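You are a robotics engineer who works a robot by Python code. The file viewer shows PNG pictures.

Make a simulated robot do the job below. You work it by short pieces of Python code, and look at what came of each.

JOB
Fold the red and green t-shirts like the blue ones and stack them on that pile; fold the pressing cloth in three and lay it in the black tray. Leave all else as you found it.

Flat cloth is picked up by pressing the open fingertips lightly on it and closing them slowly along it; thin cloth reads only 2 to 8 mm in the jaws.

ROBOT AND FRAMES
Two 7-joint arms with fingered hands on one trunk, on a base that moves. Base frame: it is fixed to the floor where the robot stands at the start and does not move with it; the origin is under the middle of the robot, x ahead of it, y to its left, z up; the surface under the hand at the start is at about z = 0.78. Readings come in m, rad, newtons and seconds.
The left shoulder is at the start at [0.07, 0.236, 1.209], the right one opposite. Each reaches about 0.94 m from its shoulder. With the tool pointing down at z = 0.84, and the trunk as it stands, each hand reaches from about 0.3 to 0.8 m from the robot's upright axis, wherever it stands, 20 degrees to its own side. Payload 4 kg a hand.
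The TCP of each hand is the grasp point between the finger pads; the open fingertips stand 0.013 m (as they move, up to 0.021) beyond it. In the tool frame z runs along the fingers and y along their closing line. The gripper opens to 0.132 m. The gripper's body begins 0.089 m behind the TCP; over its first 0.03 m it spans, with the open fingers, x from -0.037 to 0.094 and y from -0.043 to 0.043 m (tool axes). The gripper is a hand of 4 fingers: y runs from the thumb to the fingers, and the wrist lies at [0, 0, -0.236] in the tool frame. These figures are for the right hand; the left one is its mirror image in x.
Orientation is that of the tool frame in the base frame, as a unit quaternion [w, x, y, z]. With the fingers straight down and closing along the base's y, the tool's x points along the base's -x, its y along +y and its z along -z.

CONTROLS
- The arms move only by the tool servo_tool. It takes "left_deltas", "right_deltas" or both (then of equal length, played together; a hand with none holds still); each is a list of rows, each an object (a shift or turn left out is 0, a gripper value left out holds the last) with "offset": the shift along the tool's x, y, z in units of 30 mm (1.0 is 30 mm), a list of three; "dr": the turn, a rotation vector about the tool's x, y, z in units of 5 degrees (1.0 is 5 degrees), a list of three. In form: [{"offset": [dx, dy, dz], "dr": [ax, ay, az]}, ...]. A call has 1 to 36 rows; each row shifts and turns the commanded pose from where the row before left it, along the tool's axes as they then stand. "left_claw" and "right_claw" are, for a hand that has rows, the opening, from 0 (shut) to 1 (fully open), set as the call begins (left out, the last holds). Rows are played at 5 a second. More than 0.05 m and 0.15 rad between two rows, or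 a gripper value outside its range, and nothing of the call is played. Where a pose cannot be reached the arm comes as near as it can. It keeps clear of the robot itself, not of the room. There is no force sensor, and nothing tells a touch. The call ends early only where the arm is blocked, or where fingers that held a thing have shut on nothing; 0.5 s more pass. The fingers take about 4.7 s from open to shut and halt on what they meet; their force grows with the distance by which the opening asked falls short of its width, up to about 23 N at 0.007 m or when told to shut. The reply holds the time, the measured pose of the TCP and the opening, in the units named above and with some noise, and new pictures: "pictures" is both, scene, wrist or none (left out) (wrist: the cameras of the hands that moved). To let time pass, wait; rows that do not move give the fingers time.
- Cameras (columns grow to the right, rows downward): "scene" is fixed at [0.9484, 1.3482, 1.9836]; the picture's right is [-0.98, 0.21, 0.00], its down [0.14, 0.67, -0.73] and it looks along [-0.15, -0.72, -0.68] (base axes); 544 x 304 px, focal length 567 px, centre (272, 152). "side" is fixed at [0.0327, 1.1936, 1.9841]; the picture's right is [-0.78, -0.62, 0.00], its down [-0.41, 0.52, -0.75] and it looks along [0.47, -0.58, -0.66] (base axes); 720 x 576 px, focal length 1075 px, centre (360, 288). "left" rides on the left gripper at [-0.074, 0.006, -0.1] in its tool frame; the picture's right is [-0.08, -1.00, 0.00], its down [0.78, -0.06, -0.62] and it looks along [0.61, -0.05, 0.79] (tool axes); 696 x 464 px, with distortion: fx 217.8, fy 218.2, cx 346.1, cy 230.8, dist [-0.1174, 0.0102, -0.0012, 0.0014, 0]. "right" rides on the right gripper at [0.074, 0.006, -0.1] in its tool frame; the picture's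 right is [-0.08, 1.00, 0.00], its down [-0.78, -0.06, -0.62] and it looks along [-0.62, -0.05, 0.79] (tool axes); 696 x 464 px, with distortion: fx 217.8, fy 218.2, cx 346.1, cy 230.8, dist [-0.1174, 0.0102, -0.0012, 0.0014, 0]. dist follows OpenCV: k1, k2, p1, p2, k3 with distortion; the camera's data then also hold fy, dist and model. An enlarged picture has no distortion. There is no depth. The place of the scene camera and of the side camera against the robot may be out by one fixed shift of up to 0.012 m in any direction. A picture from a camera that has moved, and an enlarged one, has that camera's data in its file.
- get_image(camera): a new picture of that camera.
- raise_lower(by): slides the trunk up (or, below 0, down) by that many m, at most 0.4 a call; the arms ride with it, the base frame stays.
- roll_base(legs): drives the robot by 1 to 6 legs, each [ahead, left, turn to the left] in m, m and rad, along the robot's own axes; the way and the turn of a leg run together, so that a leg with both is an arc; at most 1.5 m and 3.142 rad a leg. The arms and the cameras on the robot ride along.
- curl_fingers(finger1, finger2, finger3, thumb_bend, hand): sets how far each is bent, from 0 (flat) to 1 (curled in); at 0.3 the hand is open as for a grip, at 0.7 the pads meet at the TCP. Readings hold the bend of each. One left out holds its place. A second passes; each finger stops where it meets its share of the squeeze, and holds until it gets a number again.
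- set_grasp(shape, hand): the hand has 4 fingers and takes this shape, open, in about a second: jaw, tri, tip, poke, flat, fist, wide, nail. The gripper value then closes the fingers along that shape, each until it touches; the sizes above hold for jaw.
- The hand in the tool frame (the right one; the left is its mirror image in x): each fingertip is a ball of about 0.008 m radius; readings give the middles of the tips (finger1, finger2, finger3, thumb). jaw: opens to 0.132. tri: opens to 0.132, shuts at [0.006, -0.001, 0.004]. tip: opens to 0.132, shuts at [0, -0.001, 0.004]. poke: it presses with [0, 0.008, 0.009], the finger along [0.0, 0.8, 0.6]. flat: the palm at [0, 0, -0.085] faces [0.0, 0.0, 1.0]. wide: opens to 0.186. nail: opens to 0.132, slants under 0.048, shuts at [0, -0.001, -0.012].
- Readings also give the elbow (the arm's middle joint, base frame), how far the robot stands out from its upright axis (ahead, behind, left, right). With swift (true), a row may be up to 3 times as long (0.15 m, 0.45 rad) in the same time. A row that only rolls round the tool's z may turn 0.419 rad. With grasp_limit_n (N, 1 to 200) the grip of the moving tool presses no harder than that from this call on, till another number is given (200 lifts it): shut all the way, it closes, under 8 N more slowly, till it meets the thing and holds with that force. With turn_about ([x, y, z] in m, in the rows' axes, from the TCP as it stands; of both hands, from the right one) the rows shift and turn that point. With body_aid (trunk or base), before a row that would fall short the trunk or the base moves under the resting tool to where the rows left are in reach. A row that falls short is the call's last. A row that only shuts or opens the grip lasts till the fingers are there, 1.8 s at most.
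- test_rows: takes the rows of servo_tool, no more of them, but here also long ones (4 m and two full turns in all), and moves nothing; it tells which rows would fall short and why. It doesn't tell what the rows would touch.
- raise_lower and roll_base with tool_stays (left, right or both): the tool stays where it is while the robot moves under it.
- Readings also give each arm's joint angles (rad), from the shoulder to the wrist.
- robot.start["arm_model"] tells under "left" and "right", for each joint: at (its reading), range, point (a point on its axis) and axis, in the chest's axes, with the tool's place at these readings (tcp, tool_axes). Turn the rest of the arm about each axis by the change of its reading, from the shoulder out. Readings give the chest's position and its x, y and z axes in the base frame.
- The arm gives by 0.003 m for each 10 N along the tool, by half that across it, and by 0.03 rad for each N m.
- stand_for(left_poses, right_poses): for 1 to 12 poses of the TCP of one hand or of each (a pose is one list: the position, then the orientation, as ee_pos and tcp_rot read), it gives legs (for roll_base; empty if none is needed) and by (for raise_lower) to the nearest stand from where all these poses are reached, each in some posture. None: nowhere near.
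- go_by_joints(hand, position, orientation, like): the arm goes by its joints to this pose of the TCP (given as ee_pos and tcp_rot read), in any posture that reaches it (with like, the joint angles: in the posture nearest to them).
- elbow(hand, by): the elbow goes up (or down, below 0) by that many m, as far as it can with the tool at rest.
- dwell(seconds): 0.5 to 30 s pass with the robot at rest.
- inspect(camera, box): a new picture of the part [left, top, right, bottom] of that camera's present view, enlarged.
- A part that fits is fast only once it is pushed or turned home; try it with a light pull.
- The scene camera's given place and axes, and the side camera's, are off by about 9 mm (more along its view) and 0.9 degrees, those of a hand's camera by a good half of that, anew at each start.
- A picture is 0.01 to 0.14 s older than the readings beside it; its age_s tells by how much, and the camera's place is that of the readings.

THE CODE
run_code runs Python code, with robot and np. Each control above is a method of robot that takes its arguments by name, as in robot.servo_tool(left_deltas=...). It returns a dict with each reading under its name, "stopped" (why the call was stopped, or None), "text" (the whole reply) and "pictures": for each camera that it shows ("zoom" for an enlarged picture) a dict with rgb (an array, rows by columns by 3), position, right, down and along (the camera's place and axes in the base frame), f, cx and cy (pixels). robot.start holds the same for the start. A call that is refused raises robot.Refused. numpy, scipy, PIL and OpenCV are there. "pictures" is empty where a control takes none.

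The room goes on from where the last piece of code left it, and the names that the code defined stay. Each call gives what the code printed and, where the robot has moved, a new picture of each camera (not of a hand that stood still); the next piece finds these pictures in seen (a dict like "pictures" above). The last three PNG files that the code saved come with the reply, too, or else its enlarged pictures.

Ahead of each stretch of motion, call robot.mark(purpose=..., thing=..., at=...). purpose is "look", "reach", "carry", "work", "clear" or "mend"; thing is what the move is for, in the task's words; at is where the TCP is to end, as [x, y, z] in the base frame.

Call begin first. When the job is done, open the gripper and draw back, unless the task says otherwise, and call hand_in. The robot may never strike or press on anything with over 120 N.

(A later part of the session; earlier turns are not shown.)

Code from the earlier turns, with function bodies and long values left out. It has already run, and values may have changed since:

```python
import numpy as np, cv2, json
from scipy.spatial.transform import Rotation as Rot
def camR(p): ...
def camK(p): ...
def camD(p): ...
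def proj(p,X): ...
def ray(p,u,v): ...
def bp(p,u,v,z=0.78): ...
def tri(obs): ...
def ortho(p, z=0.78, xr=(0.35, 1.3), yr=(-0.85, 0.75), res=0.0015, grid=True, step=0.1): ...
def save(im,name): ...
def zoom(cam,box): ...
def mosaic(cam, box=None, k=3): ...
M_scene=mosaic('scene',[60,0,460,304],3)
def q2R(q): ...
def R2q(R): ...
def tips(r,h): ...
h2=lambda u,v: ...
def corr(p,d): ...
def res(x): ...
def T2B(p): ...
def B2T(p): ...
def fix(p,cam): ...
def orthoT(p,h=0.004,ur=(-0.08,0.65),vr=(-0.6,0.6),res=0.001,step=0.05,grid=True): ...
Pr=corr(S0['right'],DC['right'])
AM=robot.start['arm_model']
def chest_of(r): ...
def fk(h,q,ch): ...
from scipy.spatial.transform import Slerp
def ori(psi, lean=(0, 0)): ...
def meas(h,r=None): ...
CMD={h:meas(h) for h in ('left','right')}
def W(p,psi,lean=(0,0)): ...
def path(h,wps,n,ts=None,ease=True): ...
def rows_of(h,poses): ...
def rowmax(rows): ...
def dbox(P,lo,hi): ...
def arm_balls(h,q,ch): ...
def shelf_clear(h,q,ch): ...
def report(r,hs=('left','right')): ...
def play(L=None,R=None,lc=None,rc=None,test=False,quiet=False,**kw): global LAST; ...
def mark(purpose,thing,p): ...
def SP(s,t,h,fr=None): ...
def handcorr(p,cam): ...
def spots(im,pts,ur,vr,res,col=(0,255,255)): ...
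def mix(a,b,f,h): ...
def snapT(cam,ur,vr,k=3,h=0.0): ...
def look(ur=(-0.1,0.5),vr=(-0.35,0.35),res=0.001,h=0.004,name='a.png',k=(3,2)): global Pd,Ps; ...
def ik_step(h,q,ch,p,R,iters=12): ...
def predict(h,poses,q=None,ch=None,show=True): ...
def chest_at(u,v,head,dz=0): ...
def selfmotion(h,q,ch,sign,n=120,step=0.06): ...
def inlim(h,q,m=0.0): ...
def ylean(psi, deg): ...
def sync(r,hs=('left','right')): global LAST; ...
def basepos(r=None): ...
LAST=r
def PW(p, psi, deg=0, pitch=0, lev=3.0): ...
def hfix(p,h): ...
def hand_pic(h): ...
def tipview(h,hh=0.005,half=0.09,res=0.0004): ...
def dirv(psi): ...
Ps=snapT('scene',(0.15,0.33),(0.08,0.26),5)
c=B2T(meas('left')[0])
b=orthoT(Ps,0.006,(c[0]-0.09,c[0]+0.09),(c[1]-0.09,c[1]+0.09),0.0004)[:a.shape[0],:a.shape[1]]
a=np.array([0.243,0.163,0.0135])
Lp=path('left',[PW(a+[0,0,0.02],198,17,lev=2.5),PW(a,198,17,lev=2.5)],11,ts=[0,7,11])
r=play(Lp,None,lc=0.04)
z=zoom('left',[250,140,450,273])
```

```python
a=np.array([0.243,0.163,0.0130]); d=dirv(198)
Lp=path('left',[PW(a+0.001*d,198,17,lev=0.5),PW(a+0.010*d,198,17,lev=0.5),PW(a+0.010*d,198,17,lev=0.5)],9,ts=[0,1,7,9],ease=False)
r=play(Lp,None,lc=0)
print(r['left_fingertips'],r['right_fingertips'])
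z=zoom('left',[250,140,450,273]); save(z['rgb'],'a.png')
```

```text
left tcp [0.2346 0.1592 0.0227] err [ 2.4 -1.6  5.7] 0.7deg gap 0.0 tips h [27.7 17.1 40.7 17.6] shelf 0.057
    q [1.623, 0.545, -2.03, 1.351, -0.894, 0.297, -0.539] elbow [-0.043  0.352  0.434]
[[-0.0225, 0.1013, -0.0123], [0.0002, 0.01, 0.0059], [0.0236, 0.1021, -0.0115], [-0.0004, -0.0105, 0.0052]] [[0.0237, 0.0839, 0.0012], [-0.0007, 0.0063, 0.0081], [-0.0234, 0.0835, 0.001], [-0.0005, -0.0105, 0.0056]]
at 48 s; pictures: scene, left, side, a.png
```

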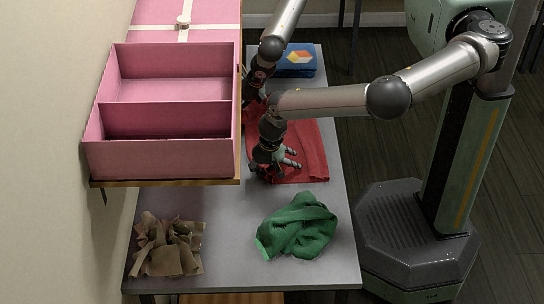

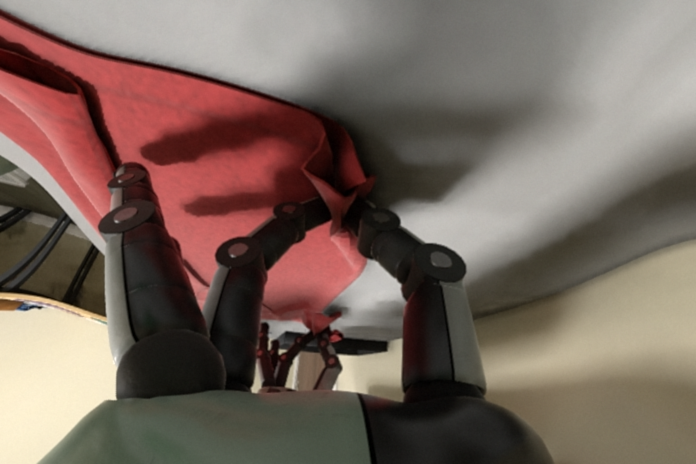

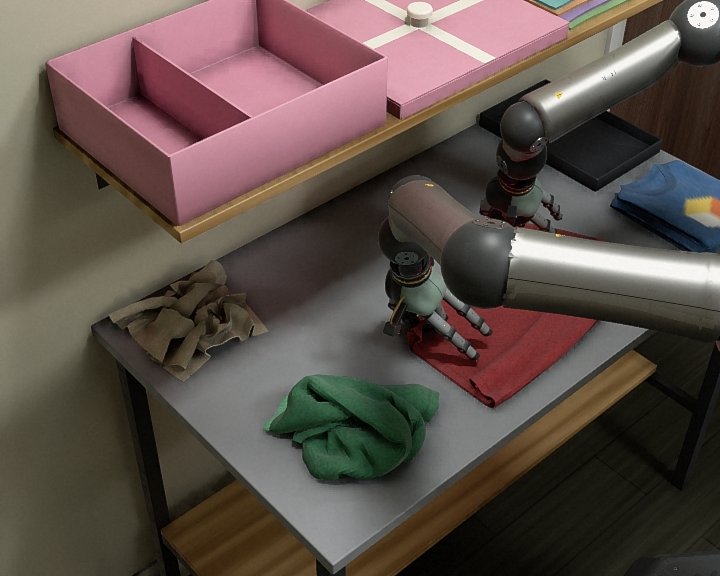

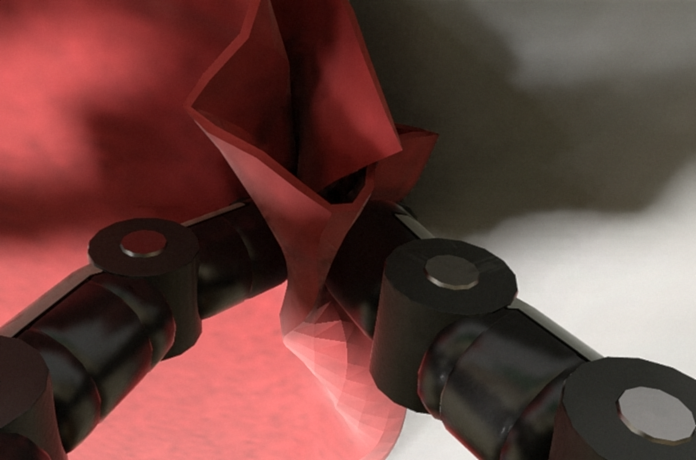

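```python
look(ur=(-0.02,0.46),vr=(-0.3,0.25),res=0.0008,name='b.png')
kw=dict(ur=(-0.02,0.46),vr=(-0.3,0.25),res=0.0008)
save(np.hstack([orthoT(hand_pic('left'),0.009,**kw),orthoT(hand_pic('right'),0.006,**kw)]),'a.png')
```

```text
at 48 s; pictures: b.png, a.png
```

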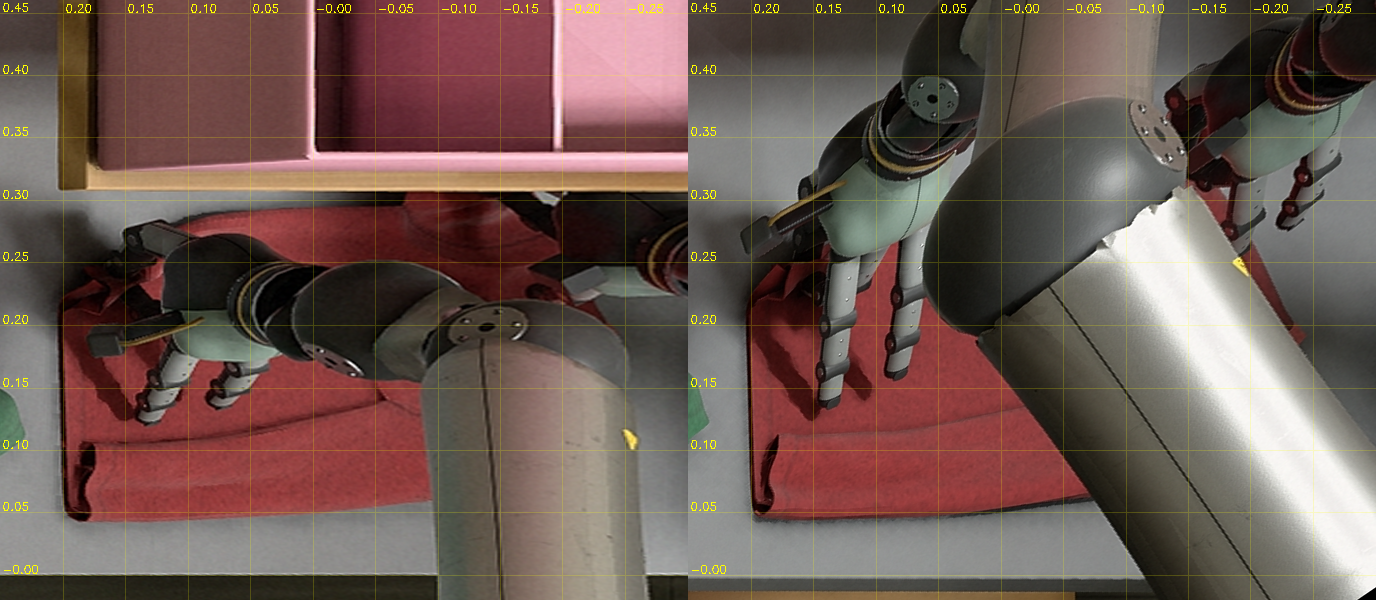

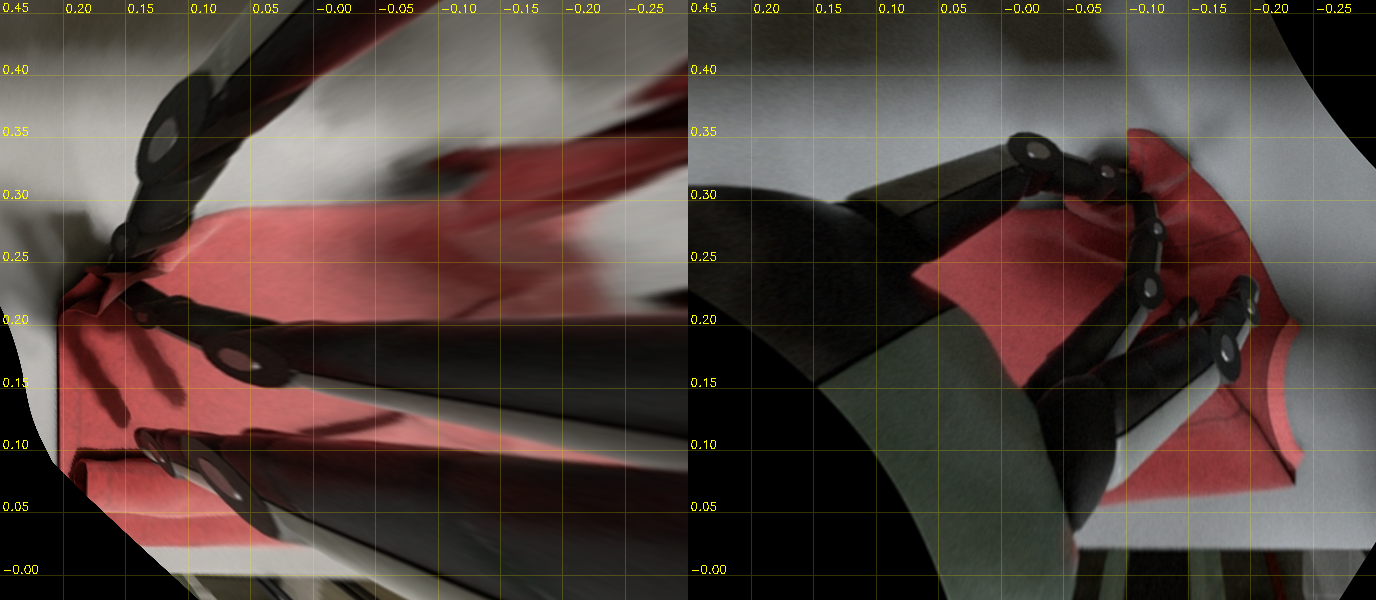

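```python
Rp=path('right',[PW([0.27,-0.113,0.070],202,22,-14),PW([0.232,-0.113,0.084],184,12,-12),PW([0.195,-0.112,0.064],167,4,-6),PW([0.174,-0.110,0.034],155,0,0)],15,ts=[0,1,2,3,4])
Lp=path('left',[PW([0.229,0.160,0.034],194,15,-3),PW([0.216,0.160,0.043],187,9,-3),PW([0.202,0.160,0.041],178,3,-2),PW([0.191,0.160,0.034],170,0,0)],15,ts=[0,1,2,3,4])
predict('right',Rp);predict('left',Lp)
mark('work','red t-shirt',[0.174,-0.11,0.038])
r=play(Lp,Rp)
look(ur=(-0.02,0.36),vr=(-0.3,0.25),res=0.0008,name='b.png')
```

```text
right pred min shelf 0.039 at row 1, end 0.056 ik err 0.0002 q [ 1.57  0.41 -1.83  1.59 -1.3   0.05  0.21]
left pred min shelf 0.048 at row 6, end 0.053 ik err 0.0001 q [ 1.77  0.35 -2.2   1.41 -1.08  0.3  -0.84]
left tcp [0.1915 0.158  0.0399] err [ 1.3 -2.2  1.7] 0.2deg gap 0.0 tips h [43.5 34.2 44.7 35.5] shelf 0.055
    q [1.766, 0.356, -2.18, 1.429, -1.093, 0.286, -0.831] elbow [-0.015  0.296  0.481]
right tcp [ 0.1739 -0.1108  0.0394] err [ 0.6 -1.1  1.2] 0.5deg gap 0.0 tips h [43.1 31.7 43.4 33.2] shelf 0.064
    q [1.686, 0.391, -1.991, 1.641, -1.164, 0.131, 0.271] elbow [ 0.092 -0.369  0.459]
at 53 s; pictures: scene, right, left, side, b.png
```

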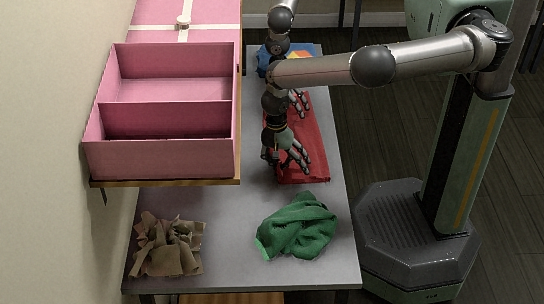

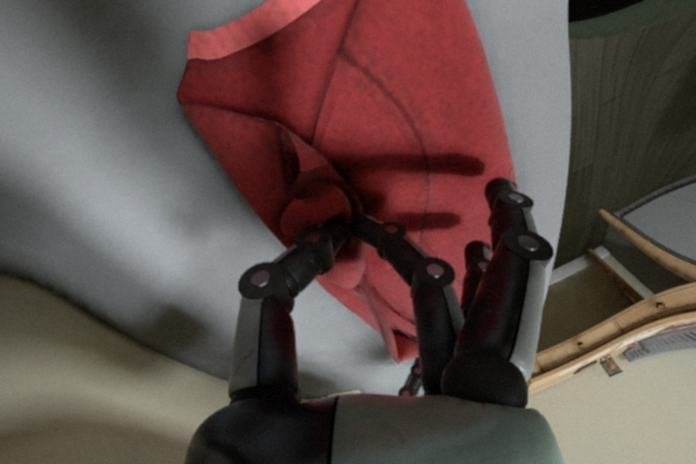

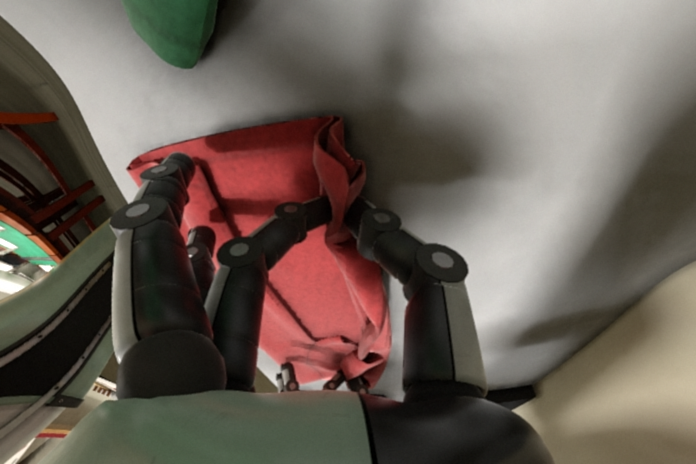

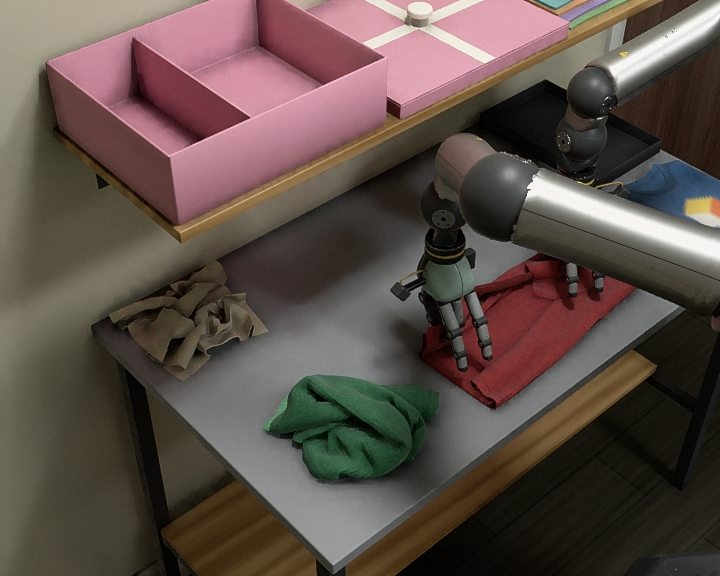

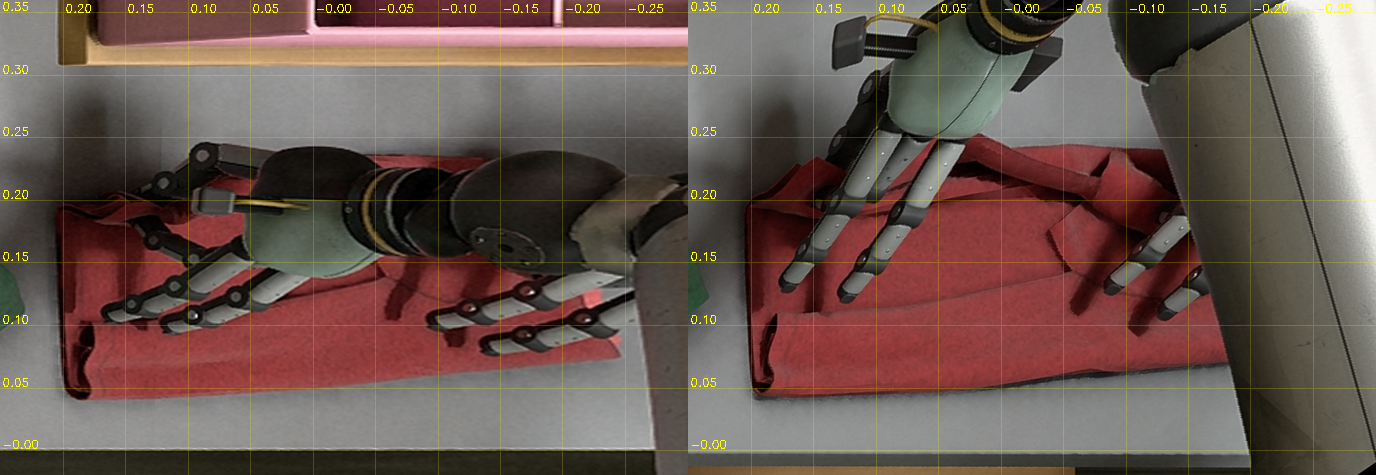

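```python
a=zoom('left',[250,100,460,400]); b=zoom('side',[410,230,610,390]); c=zoom('right',[170,90,450,380])
```

```text
at 53 s; pictures: 157_zoom.png, 158_zoom.png, 159_zoom.png
```

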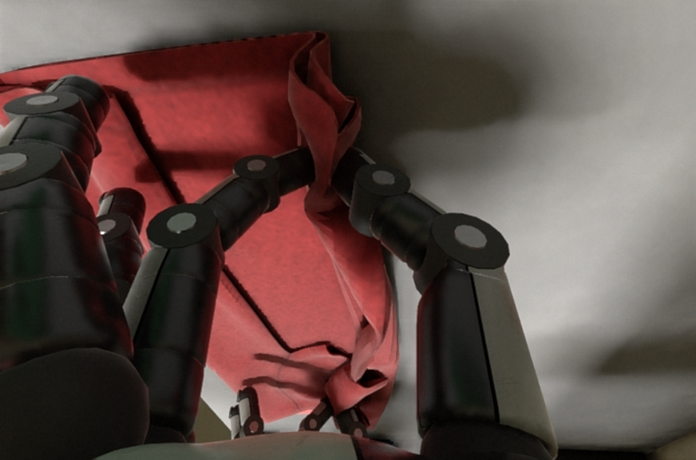

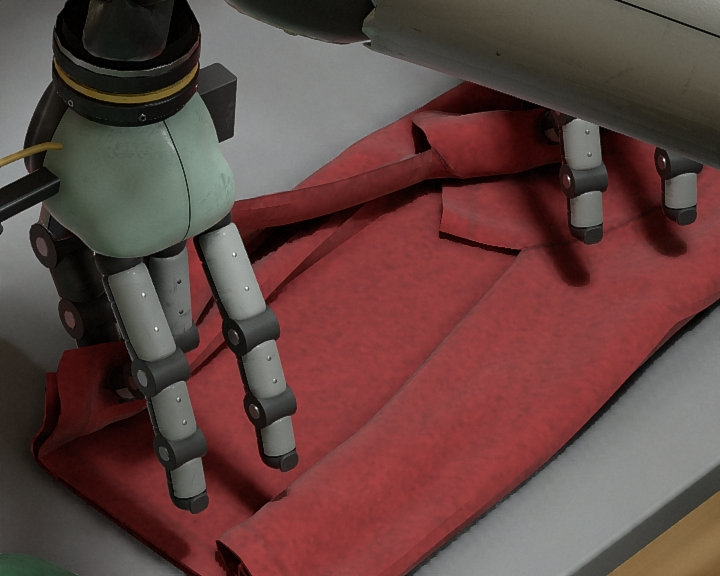

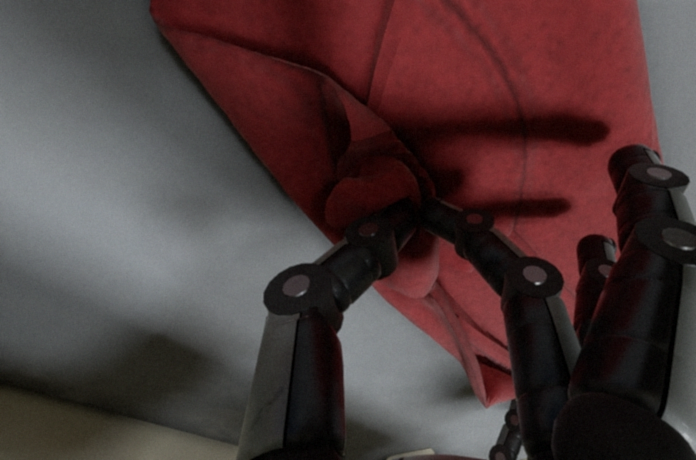

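```python
Rp=path('right',[PW([0.156,-0.106,0.031],160,0,5),PW([0.135,-0.105,0.028],165,0,10),PW([0.080,-0.100,0.028],170,0,10),PW([0.06,-0.09,0.075],175,0,5)],18,ts=[0,5,8,14,18],ease=False)
Lp=path('left',[PW([0.175,0.162,0.031],175,0,5),PW([0.158,0.163,0.028],180,0,10),PW([0.112,0.163,0.0275],180,0,10),PW([0.095,0.163,0.075],180,0,5)],18,ts=[0,5,8,14,18],ease=False)
predict('right',Rp);predict('left',Lp)
mark('clear','red t-shirt',[0.06,-0.09,0.08])
r=play(Lp,Rp,lc=0.028,rc=0.028)
look(ur=(-0.02,0.36),vr=(-0.3,0.25),res=0.0008,name='b.png')
```

```text
right pred min shelf 0.060 at row 6, end 0.151 ik err 0.0002 q [ 1.75  0.37 -1.93  1.95 -1.21  0.18  0.24]
left pred min shelf 0.040 at row 8, end 0.121 ik err 0.0002 q [ 1.84  0.54 -2.1   1.78 -1.22  0.27 -0.54]
left tcp [0.0953 0.1611 0.0808] err [ 0.7 -1.9  1.5] 0.1deg gap 0.0286 tips h [105.7  79.7 107.2  73. ] shelf 0.124
    q [1.854, 0.534, -2.107, 1.789, -1.211, 0.276, -0.522] elbow [-0.051  0.348  0.504]
right tcp [ 0.0603 -0.0914  0.0813] err [ 0.7 -1.5  2. ] 0.5deg gap 0.0284 tips h [108.   79.1 109.2  74.8] shelf 0.153
    q [1.756, 0.391, -1.923, 1.97, -1.206, 0.185, 0.241] elbow [ 0.089 -0.368  0.483]
at 57 s; pictures: scene, right, left, side, b.png
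```

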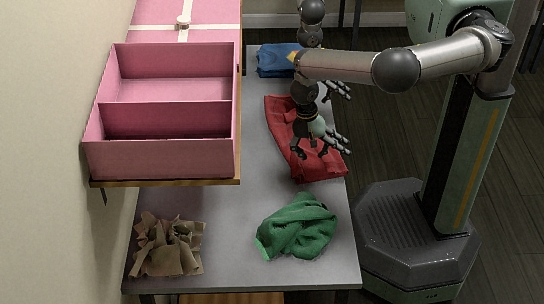

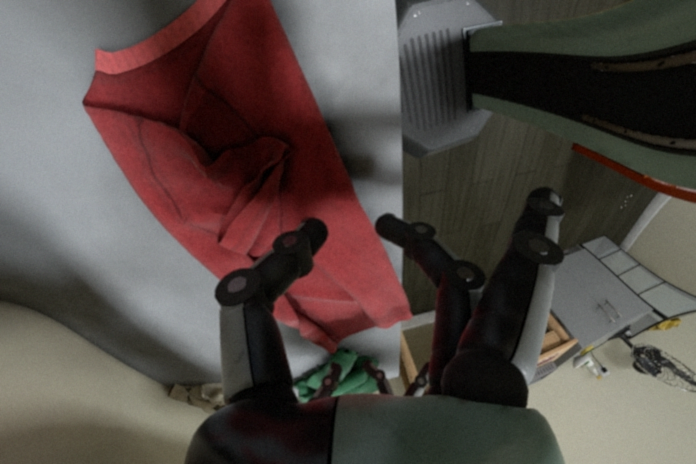

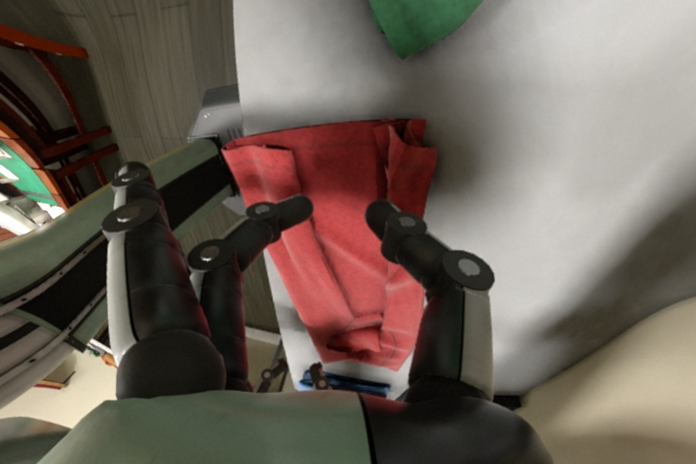

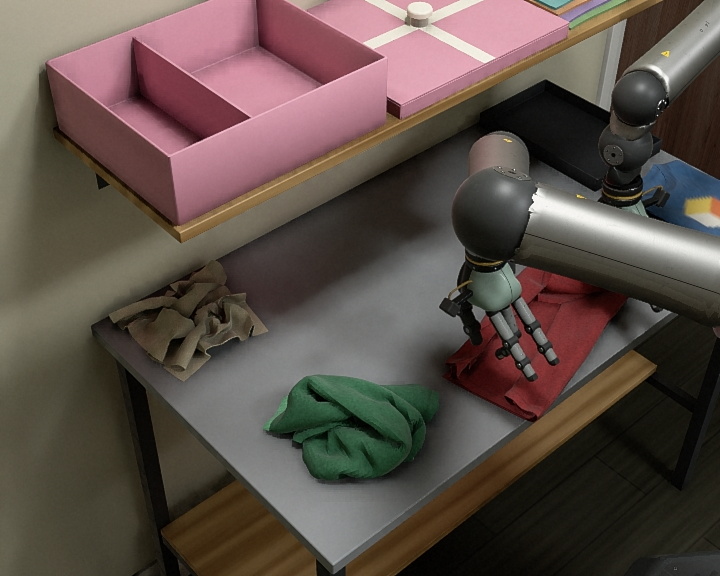

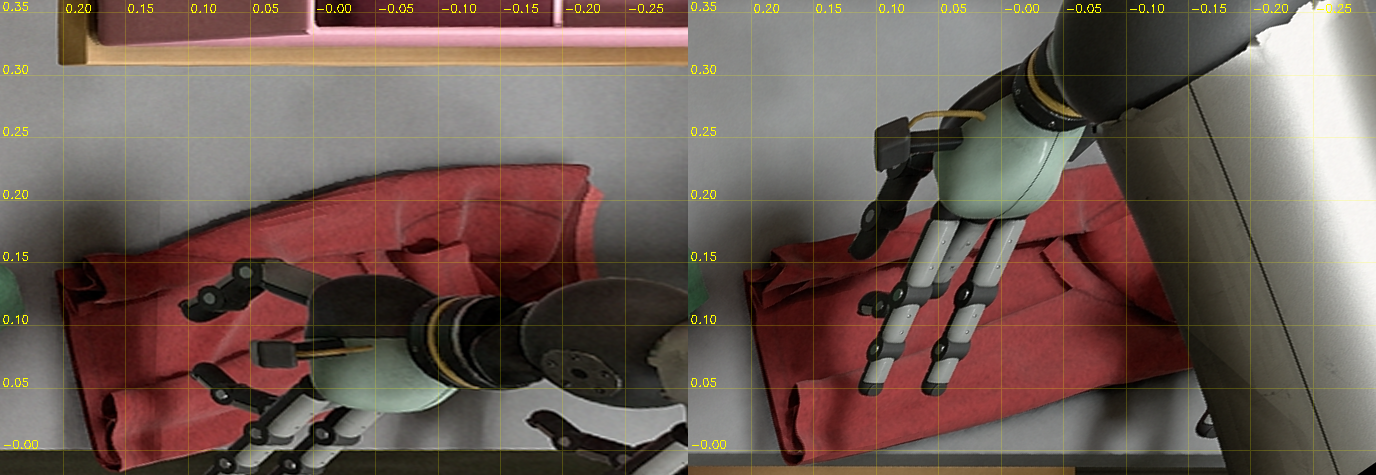

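```python
a=zoom('left',[200,90,470,390]); b=zoom('right',[60,20,420,360])
kw=dict(ur=(-0.05,0.3),vr=(-0.3,0.25),res=0.0008)
save(np.hstack([orthoT(hand_pic('left'),0.011,**kw),orthoT(hand_pic('right'),0.009,**kw)]),'a.png')
save(a['rgb'],'b.png'); save(b['rgb'],'c.png')
```

```text
at 57 s; pictures: a.png, b.png, c.png
```

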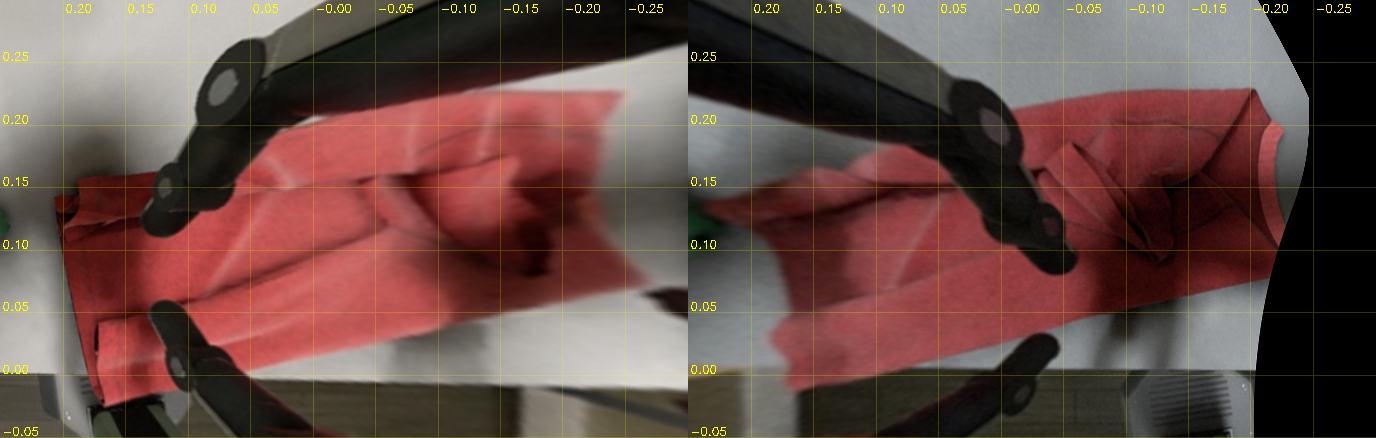

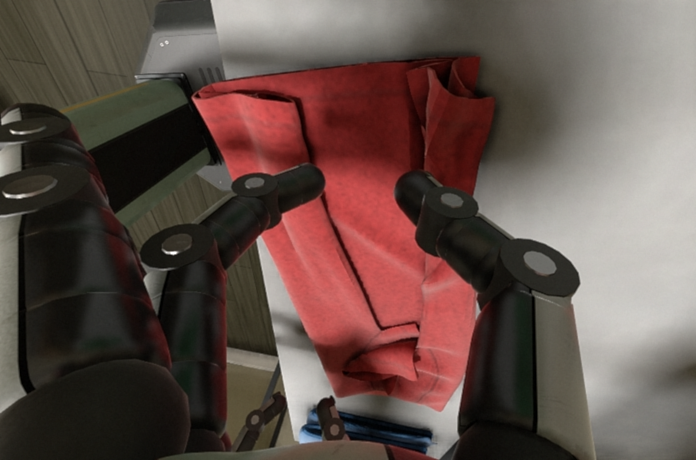

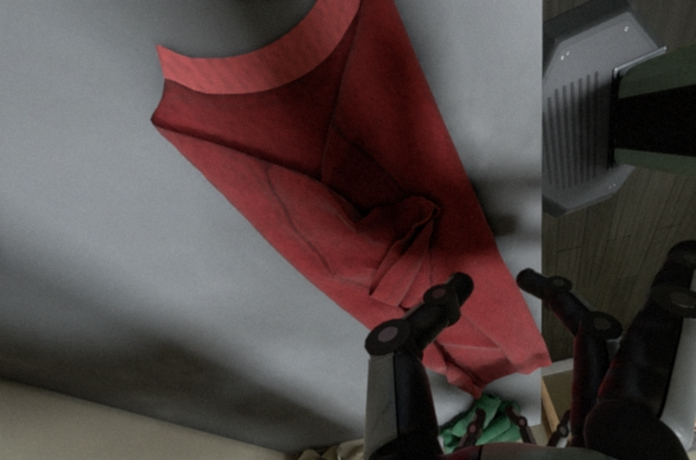

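```python
print('pole foot',B2T(bp(fix(M_scene,'scene'),877,228,0)),B2T(bp(Pr,*h2(128,40),0)))
def predict2(Lp,Rp,qL=None,qR=None,ch=None):
    ch=ch or chest_of(LAST); q={'left':np.array(LAST['left_joint angles'] if qL is None else qL),'right':np.array(LAST['right_joint angles'] if qR is None else qR)}
    n=len(Lp or Rp); out=[]
    for i in range(n):
        e={'left':0,'right':0}
        for h,P in (('left',Lp),('right',Rp)):
            if P: q[h],e[h]=ik_step(h,q[h],ch,*P[i])
        A,B=arm_balls('left',q['left'],ch),arm_balls('right',q['right'],ch)
        d=(np.linalg.norm(A[:,None,:3]-B[None,:,:3],axis=2)-A[:,None,3]-B[None,:,3]).min()
        out.append([d,shelf_clear('left',q['left'],ch),shelf_clear('right',q['right'],ch),e['left'],e['right']])
    o=np.array(out); print('arm-arm %.3f @%d | shelf L %.3f @%d R %.3f @%d | ikerr %.3f %.3f'%(o[:,0].min(),o[:,0].argmin()+1,o[:,1].min(),o[:,1].argmin()+1,o[:,2].min(),o[:,2].argmin()+1,o[:,3].max(),o[:,4].max()),q['left'].round(2),q['right'].round(2))
    return q['left'],q['right']
class Sim:
    def __enter__(s): s.sv=dict(CMD); return s
    def __exit__(s,*a): CMD.update(s.sv)
def adv(Lp,Rp):
    if Lp: CMD['left']=Lp[-1]
    if Rp: CMD['right']=Rp[-1]
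print(ylean(284,10))
gl=np.array([0.014,0.146,0.045]); gr=np.array([0.130,0.174,0.045])
with Sim():
    Lp=path('left',[PW([0.02,0.15,0.075],250,16),PW(gl,284,16)],20); Rp=path('right',[PW([0.14,0.02,0.085],225,-3),PW([0.14,0.15,0.07],270,-6),PW(gr,284,-6)],20)
    qL,qR=predict2(Lp,Rp); play(Lp,Rp,test=True); adv(Lp,Rp)
    Lp=path('left',[PW([0.04,0.0,0.135],281,16),PW([0.075,-0.185,0.045],278,16)],16); Rp=path('right',[PW([0.157,0.025,0.135],281,-3),PW([0.193,-0.168,0.045],278,-3)],16)
    qL,qR=predict2(Lp,Rp,qL,qR)
```

```text
pole foot [-0.3253 -1.4189 -0.7775] [-0.3008 -1.4352 -0.7775]
(np.float64(-9.702957262759966), np.float64(-2.4192189559966746))
arm-arm 0.017 @20 | shelf L 0.125 @1 R 0.084 @13 | ikerr 0.000 0.045 [ 1.7   0.75 -2.05  2.37 -1.19 -0.5   1.63] [ 1.55 -0.34 -1.83  0.9  -1.34  0.21 -1.97]
[array([0.009, 0.104]), array([0.02 , 0.106])]
right hand would fall short: row 16, 17, 18, 19 (row 16: joint 2 at its end (1 is at the shoulder); short by 0.01 m and 0.052 rad; no clear posture reaches the last pose from here; it does with the base 0.2 m ahead and 0.0 to the left; it does with the tool turned by [0.524, 0.052, -0.052] rad about the base axes; with body_aid the robot looks for a place from which the rows are in reach)
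left fingertips at the last pose, as now bent (base frame): [[0.496, 0.089, 0.838], [0.517, 0.169, 0.824], [0.54, 0.092, 0.851], [0.514, 0.215, 0.823]]
right fingertips at the last pose, as now bent (base frame): [[0.667, 0.102, 0.844], [0.636, 0.179, 0.826], [0.622, 0.097, 0.85], [0.632, 0.225, 0.826]]
arm-arm 0.016 @1 | shelf L 0.218 @16 R 0.044 @16 | ikerr 0.000 0.040 [ 1.68 -0.28 -1.92  1.66 -1.23 -0.21  1.9 ] [ 1.7   0.45 -2.    1.6  -1.27  0.13 -1.98]
at 57 s; pictures: scene, side
```

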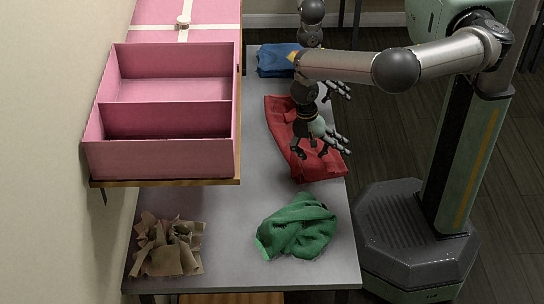

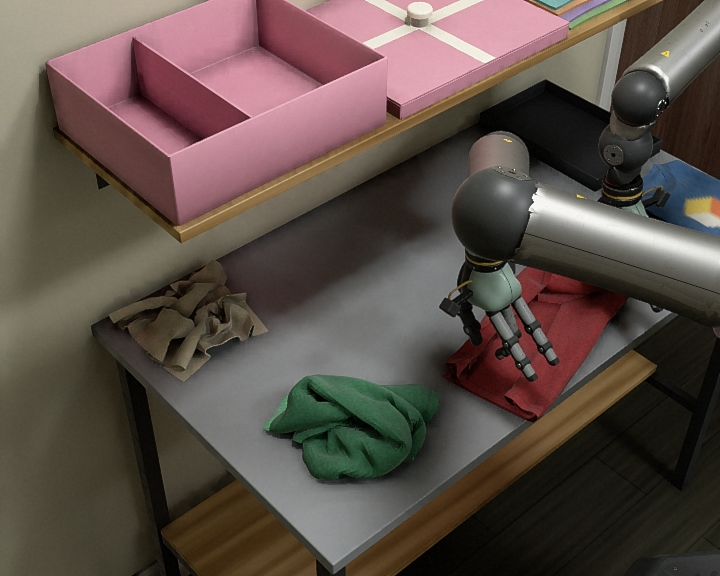

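```python
def trial(ch,far='right'):
    with Sim():
        if far=='right':
            Lp=path('left',[PW([0.02,0.15,0.075],250,16),PW(gl,284,16)],14); Rp=path('right',[PW([0.14,0.02,0.085],225,-3),PW(gr,284,-6)],14)
        else:
            Rp=path('right',[PW([0.01,0.0,0.075],130,-16),PW(gl,104,-16)],14); Lp=path('left',[PW([0.14,0.17,0.085],130,3),PW(gr,104,6)],14)
        qL,qR=predict2(Lp,Rp,ch=ch); adv(Lp,Rp)
        if far=='right':
            Lp=path('left',[PW([0.04,0.0,0.135],281,16),PW([0.075,-0.185,0.045],278,16)],10); Rp=path('right',[PW([0.157,0.025,0.135],281,-3),PW([0.193,-0.168,0.045],278,-3)],10)
        else:
            Rp=path('right',[PW([0.04,0.0,0.135],101,-16),PW([0.075,-0.185,0.045],98,-16)],10); Lp=path('left',[PW([0.157,0.025,0.135],101,3),PW([0.193,-0.168,0.045],98,3)],10)
        predict2(Lp,Rp,qL,qR,ch=ch)
print('left far, here'); trial(chest_of(LAST),'left')
for b in [(-0.3625,0.0,9.2),(-0.3625,-0.0975,25),(-0.3625,-0.05,20),(-0.38,-0.03,18)]:
    print(b); trial(chest_at(*b))
```

```text
left far, here
arm-arm 0.028 @14 | shelf L 0.091 @10 R 0.140 @8 | ikerr 0.000 0.000 [ 1.89  0.4  -2.33  1.65 -1.    0.34 -1.87] [ 1.59 -0.3  -1.84  1.58 -1.31 -0.27  1.8 ]
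arm-arm 0.014 @10 | shelf L 0.052 @8 R 0.153 @7 | ikerr 0.028 0.000 [ 1.71 -0.33 -2.11  1.04 -1.1   0.43 -1.73] [ 1.6   0.71 -1.92  2.33 -1.27 -0.49  1.58]
(-0.3625, 0.0, 9.2)
arm-arm 0.028 @12 | shelf L 0.129 @1 R 0.090 @8 | ikerr 0.000 0.000 [ 1.64  0.4  -1.96  2.29 -1.3  -0.46  1.94] [ 1.79 -0.31 -2.26  1.13 -1.02  0.59 -1.74]
arm-arm 0.018 @8 | shelf L 0.215 @10 R 0.054 @10 | ikerr 0.050 0.000 [ 1.37 -0.27 -1.65  1.47 -1.37 -0.46  1.65] [ 1.97  0.52 -2.45  1.73 -0.93  0.27 -2.  ]
(-0.3625, -0.0975, 25)
arm-arm 0.028 @12 | shelf L 0.129 @1 R 0.090 @8 | ikerr 0.000 0.000 [ 1.6   0.46 -1.88  2.13 -1.21 -0.41  1.42] [ 1.76 -0.2  -2.28  1.06 -1.04  0.61 -1.64]
arm-arm 0.021 @8 | shelf L 0.223 @7 R 0.047 @10 | ikerr 0.025 0.000 [ 1.36 -0.37 -1.66  1.46 -1.4  -0.47  1.48] [ 1.99  0.73 -2.43  1.88 -1.01  0.17 -1.8 ]
(-0.3625, -0.05, 20)
arm-arm 0.028 @12 | shelf L 0.129 @1 R 0.090 @8 | ikerr 0.000 0.000 [ 1.61  0.4  -1.9   2.18 -1.25 -0.43  1.63] [ 1.77 -0.17 -2.23  1.17 -1.05  0.55 -1.67]
arm-arm 0.021 @7 | shelf L 0.221 @10 R 0.048 @10 | ikerr 0.051 0.000 [ 1.32 -0.31 -1.63  1.5  -1.36 -0.51  1.5 ] [ 1.99  0.72 -2.43  1.85 -1.01  0.18 -1.9 ]
(-0.38, -0.03, 18)
arm-arm 0.028 @12 | shelf L 0.129 @1 R 0.090 @8 | ikerr 0.000 0.000 [ 1.6   0.37 -1.89  2.14 -1.27 -0.42  1.66] [ 1.77 -0.18 -2.26  1.14 -1.04  0.57 -1.72]
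arm-arm 0.021 @7 | shelf L 0.223 @7 R 0.051 @10 | ikerr 0.052 0.000 [ 1.3  -0.33 -1.6   1.4  -1.37 -0.53  1.45] [ 1.99  0.68 -2.46  1.77 -0.98  0.23 -1.97]
at 57 s; pictures: none, as the robot has not moved
```

```python
def ik_step(h,q,ch,p,R,iters=40):
    q=np.array(q,float); lo,hi=np.array(AM[h]['range']).T
    for it in range(iters):
        p0,R0,pts,axs=fk(h,q,ch); e=np.r_[p-p0,Rot.from_matrix(R@R0.T).as_rotvec()*0.3]
        m=0.2; g=np.maximum(0,lo+m-q)-np.maximum(0,q-hi+m)
        if np.linalg.norm(e)<2e-4 and it>1: break
        J=np.vstack([np.cross(axs,p0-pts).T,axs.T*0.3]); Jp=J.T@np.linalg.inv(J@J.T+1e-4*np.eye(6))
        dq=Jp@e+0.5*(np.eye(7)-Jp@J)@g
        q=np.clip(q+dq*min(1,0.2/(np.abs(dq).max()+1e-9)),lo+0.02,hi-0.02)
    return q,np.linalg.norm(e)
def PL(w): return [float(v) for v in w[0]]+R2q(w[1])
Ls=[PW(gl,284,16),PW([0.04,0.0,0.135],281,16),PW([0.075,-0.185,0.045],278,16),PW([0.07,-0.22,0.045],278,16)]
Rs=[PW(gr,284,-6),PW([0.157,0.025,0.135],281,-3),PW([0.193,-0.168,0.045],278,-3),PW([0.193,-0.20,0.045],278,-3)]
print(robot.stand_for(left_poses=[PL(w) for w in Ls],right_poses=[PL(w) for w in Rs])['text'])
for b in [(-0.3625,-0.0975,9.2),(-0.3625,-0.03,9.2),(-0.3625,0.0,9.2),(-0.3625,-0.0975,20),(-0.35,-0.06,12)]:
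    print(b); trial(chest_at(*b))
```

```text
legs: [[0.075, -0.15, 0.0], [0.0, 0.0, 0.524]]
by: -0.1
(-0.3625, -0.0975, 9.2)
arm-arm 0.038 @10 | shelf L 0.128 @1 R 0.027 @14 | ikerr 0.000 0.162 [ 1.69  0.76 -2.04  2.35 -1.18 -0.48  1.59] [ 1.7  -0.38 -2.48  0.7  -0.98  0.88 -1.73]
arm-arm 0.021 @10 | shelf L 0.223 @7 R 0.026 @1 | ikerr 0.000 0.135 [ 1.7  -0.27 -1.94  1.65 -1.2  -0.19  1.89] [ 1.85  0.35 -2.27  1.61 -1.04  0.28 -1.9 ]
(-0.3625, -0.03, 9.2)
arm-arm 0.028 @12 | shelf L 0.129 @1 R 0.090 @8 | ikerr 0.000 0.010 [ 1.65  0.51 -1.98  2.32 -1.27 -0.47  1.85] [ 1.69 -0.38 -2.17  0.9  -1.2   0.56 -1.9 ]
arm-arm 0.004 @10 | shelf L 0.219 @10 R 0.048 @10 | ikerr 0.030 0.000 [ 1.56 -0.38 -1.82  1.38 -1.33 -0.24  1.79] [ 1.82  0.55 -2.19  1.67 -1.14  0.19 -2.04]
(-0.3625, 0.0, 9.2)
arm-arm 0.028 @12 | shelf L 0.129 @1 R 0.090 @8 | ikerr 0.000 0.000 [ 1.65  0.4  -1.97  2.29 -1.29 -0.45  1.94] [ 1.78 -0.31 -2.25  1.13 -1.03  0.59 -1.75]
arm-arm -0.002 @9 | shelf L 0.189 @10 R 0.053 @10 | ikerr 0.082 0.000 [ 1.52 -0.38 -1.8   1.26 -1.36 -0.26  1.75] [ 1.94  0.54 -2.41  1.72 -0.98  0.25 -2.02]
(-0.3625, -0.0975, 20)
arm-arm 0.028 @12 | shelf L 0.129 @1 R 0.090 @8 | ikerr 0.000 0.000 [ 1.62  0.56 -1.93  2.2  -1.2  -0.43  1.48] [ 1.74 -0.35 -2.35  0.92 -1.01  0.71 -1.68]
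arm-arm 0.010 @10 | shelf L 0.222 @10 R 0.051 @10 | ikerr 0.022 0.000 [ 1.54 -0.38 -1.8   1.45 -1.32 -0.29  1.65] [ 1.95  0.59 -2.4   1.81 -0.99  0.22 -1.81]
(-0.35, -0.06, 12)
arm-arm 0.028 @12 | shelf L 0.128 @1 R 0.090 @8 | ikerr 0.000 0.019 [ 1.66  0.57 -1.99  2.34 -1.24 -0.48  1.75] [ 1.65 -0.38 -2.12  0.84 -1.26  0.53 -1.9 ]
arm-arm 0.015 @10 | shelf L 0.223 @7 R 0.045 @10 | ikerr 0.010 0.000 [ 1.58 -0.38 -1.84  1.49 -1.32 -0.25  1.82] [ 1.81  0.58 -2.16  1.74 -1.16  0.15 -1.95]
at 57 s; pictures: scene, side
```

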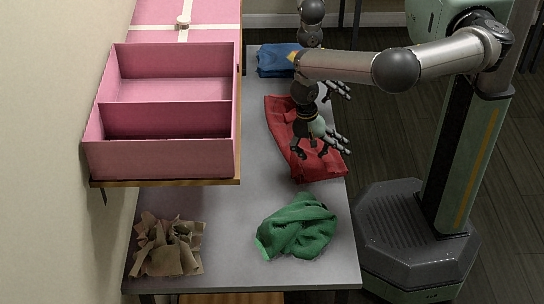

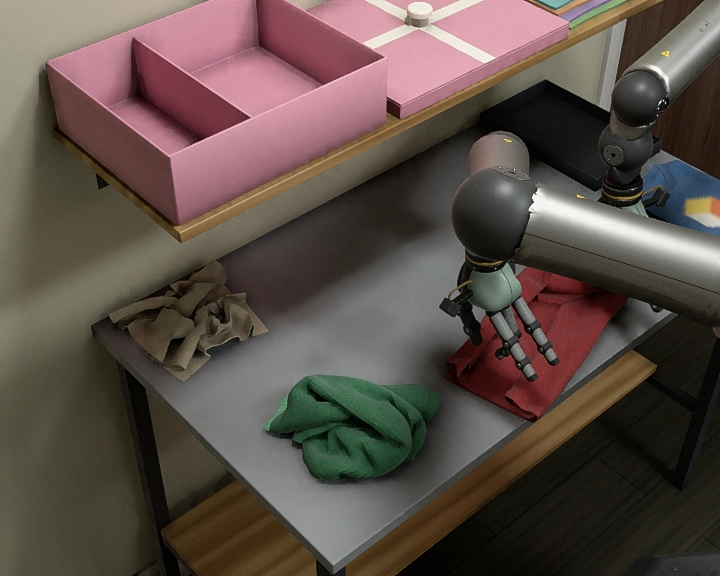

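```python
def evalseq(ch,Ls,Rs,qL=None,qR=None,n=4):
    q={'left':np.array(LAST['left_joint angles'] if qL is None else qL),'right':np.array(LAST['right_joint angles'] if qR is None else qR)}
    cur={h:fk(h,q[h],ch)[:2] for h in q}; o=[]
    for k,(wl,wr) in enumerate(zip(Ls,Rs)):
        row=[]
        for h,w in (('left',wl),('right',wr)):
            if w is None: row.append((0,1,1)); continue
            S=Slerp([0,1],Rot.from_matrix([cur[h][1],w[1]])); nn=n*2 if k==0 else n
            for t in np.linspace(0,1,nn+1)[1:]: q[h],e=ik_step(h,q[h],ch,cur[h][0]*(1-t)+w[0]*t,S(t).as_matrix(),12)
            cur[h]=w; lo,hi=np.array(AM[h]['range']).T; mg=np.minimum(q[h]-lo,hi-q[h]); mg[3]=min(mg[3],q[h][3]-0.45)
            row.append((e,mg.min(),shelf_clear(h,q[h],ch)))
        A,B=arm_balls('left',q['left'],ch),arm_balls('right',q['right'],ch)
        d=(np.linalg.norm(A[:,None,:3]-B[None,:,:3],axis=2)-A[:,None,3]-B[None,:,3]).min()
        o.append([max(row[0][0],row[1][0]),min(row[0][1],row[1][1]),min(row[0][2],row[1][2]),d])
    o=np.array(o); return o[:,0].max(),o[:,1].min(),o[:,2].min(),o[:,3].min()
res_=[]
for ub in (-0.34,-0.30):
  for vb in (-0.1,-0.17,-0.24,-0.3):
    for hd in (20,30,40,50):
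        e=evalseq(chest_at(ub,vb,hd),Ls,Rs)
        if e[0]<0.003: print(ub,vb,hd,np.round(e,3))
```

```text
-0.3 -0.3 50 [0.    0.029 0.014 0.021]
at 57 s; pictures: none, as the robot has not moved
```

```python
Ls=[PW(gl,284,20),PW([0.04,0.0,0.135],281,20),PW([0.075,-0.185,0.045],278,20,5),PW([0.08,-0.25,0.045],278,20,15)]
Rs=[PW(gr,284,0),PW([0.157,0.025,0.135],281,0),PW([0.193,-0.168,0.045],278,0,5),PW([0.198,-0.23,0.045],278,0,15)]
for ub in (-0.3625,-0.32):
  for vb in (-0.05,-0.0975,-0.15,-0.2,-0.25):
    for hd in (9.2,15,22,30,40):
        e=evalseq(chest_at(ub,vb,hd),Ls,Rs)
        if e[0]<0.003: print(ub,vb,hd,np.round(e,3))
```

```text
-0.3625 -0.0975 22 [0.    0.02  0.063 0.022]
-0.3625 -0.15 30 [0.    0.029 0.063 0.022]
-0.3625 -0.2 40 [0.    0.021 0.061 0.022]
-0.3625 -0.25 40 [0.    0.056 0.065 0.022]
-0.32 -0.15 30 [0.    0.034 0.057 0.022]
-0.32 -0.2 40 [0.    0.048 0.043 0.022]
-0.32 -0.25 40 [0.    0.111 0.049 0.022]
at 57 s; pictures: none, as the robot has not moved
```

```python
def leg_to(u,v,hd):
    b=basepos(); th=np.radians(hd-b[2]); a=np.radians(b[2])+th/2
    D=np.array([u-b[0],v-b[1]]); d=np.array([[np.cos(a),np.sin(a)],[-np.sin(a),np.cos(a)]])@D/np.sinc(th/2/np.pi)
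    return [float(d[0]),float(d[1]),float(th)]
def roll(u,v,hd,stays=None):
    global LAST
    kw={'tool_stays':stays} if stays else {}
    r=robot.roll_base(legs=[leg_to(u,v,hd)],**kw); LAST=r
    for h in ('left','right'):
        if stays not in (h,'both'): CMD[h]=meas(h)
    print('base',basepos()); report(r); return r
mark('reach','red t-shirt',gr)
r=roll(-0.32,-0.25,40)
r=robot.set_grasp(shape='jaw',hand='right'); r=robot.set_grasp(shape='jaw',hand='left'); LAST=r
look(ur=(-0.05,0.3),vr=(-0.3,0.25),res=0.0008,name='b.png')
```

```text
base [-0.3164 -0.2528 40.1697]
left tcp [-0.0575  0.2026  0.0809] err [0. 0. 0.] 0.0deg gap 0.0286 tips h [104.8  79.6 106.6  73.3] shelf 0.275
    q [1.855, 0.541, -2.105, 1.796, -1.208, 0.271, -0.522] elbow [-0.281  0.289  0.504]
right tcp [ 0.0421 -0.0321  0.0808] err [0. 0. 0.] 0.0deg gap 0.0284 tips h [107.7  78.7 108.8  74.3] shelf 0.051
    q [1.756, 0.391, -1.923, 1.969, -1.206, 0.185, 0.241] elbow [ 0.209 -0.255  0.482]
at 61 s; pictures: scene, right, left, side, b.png
```

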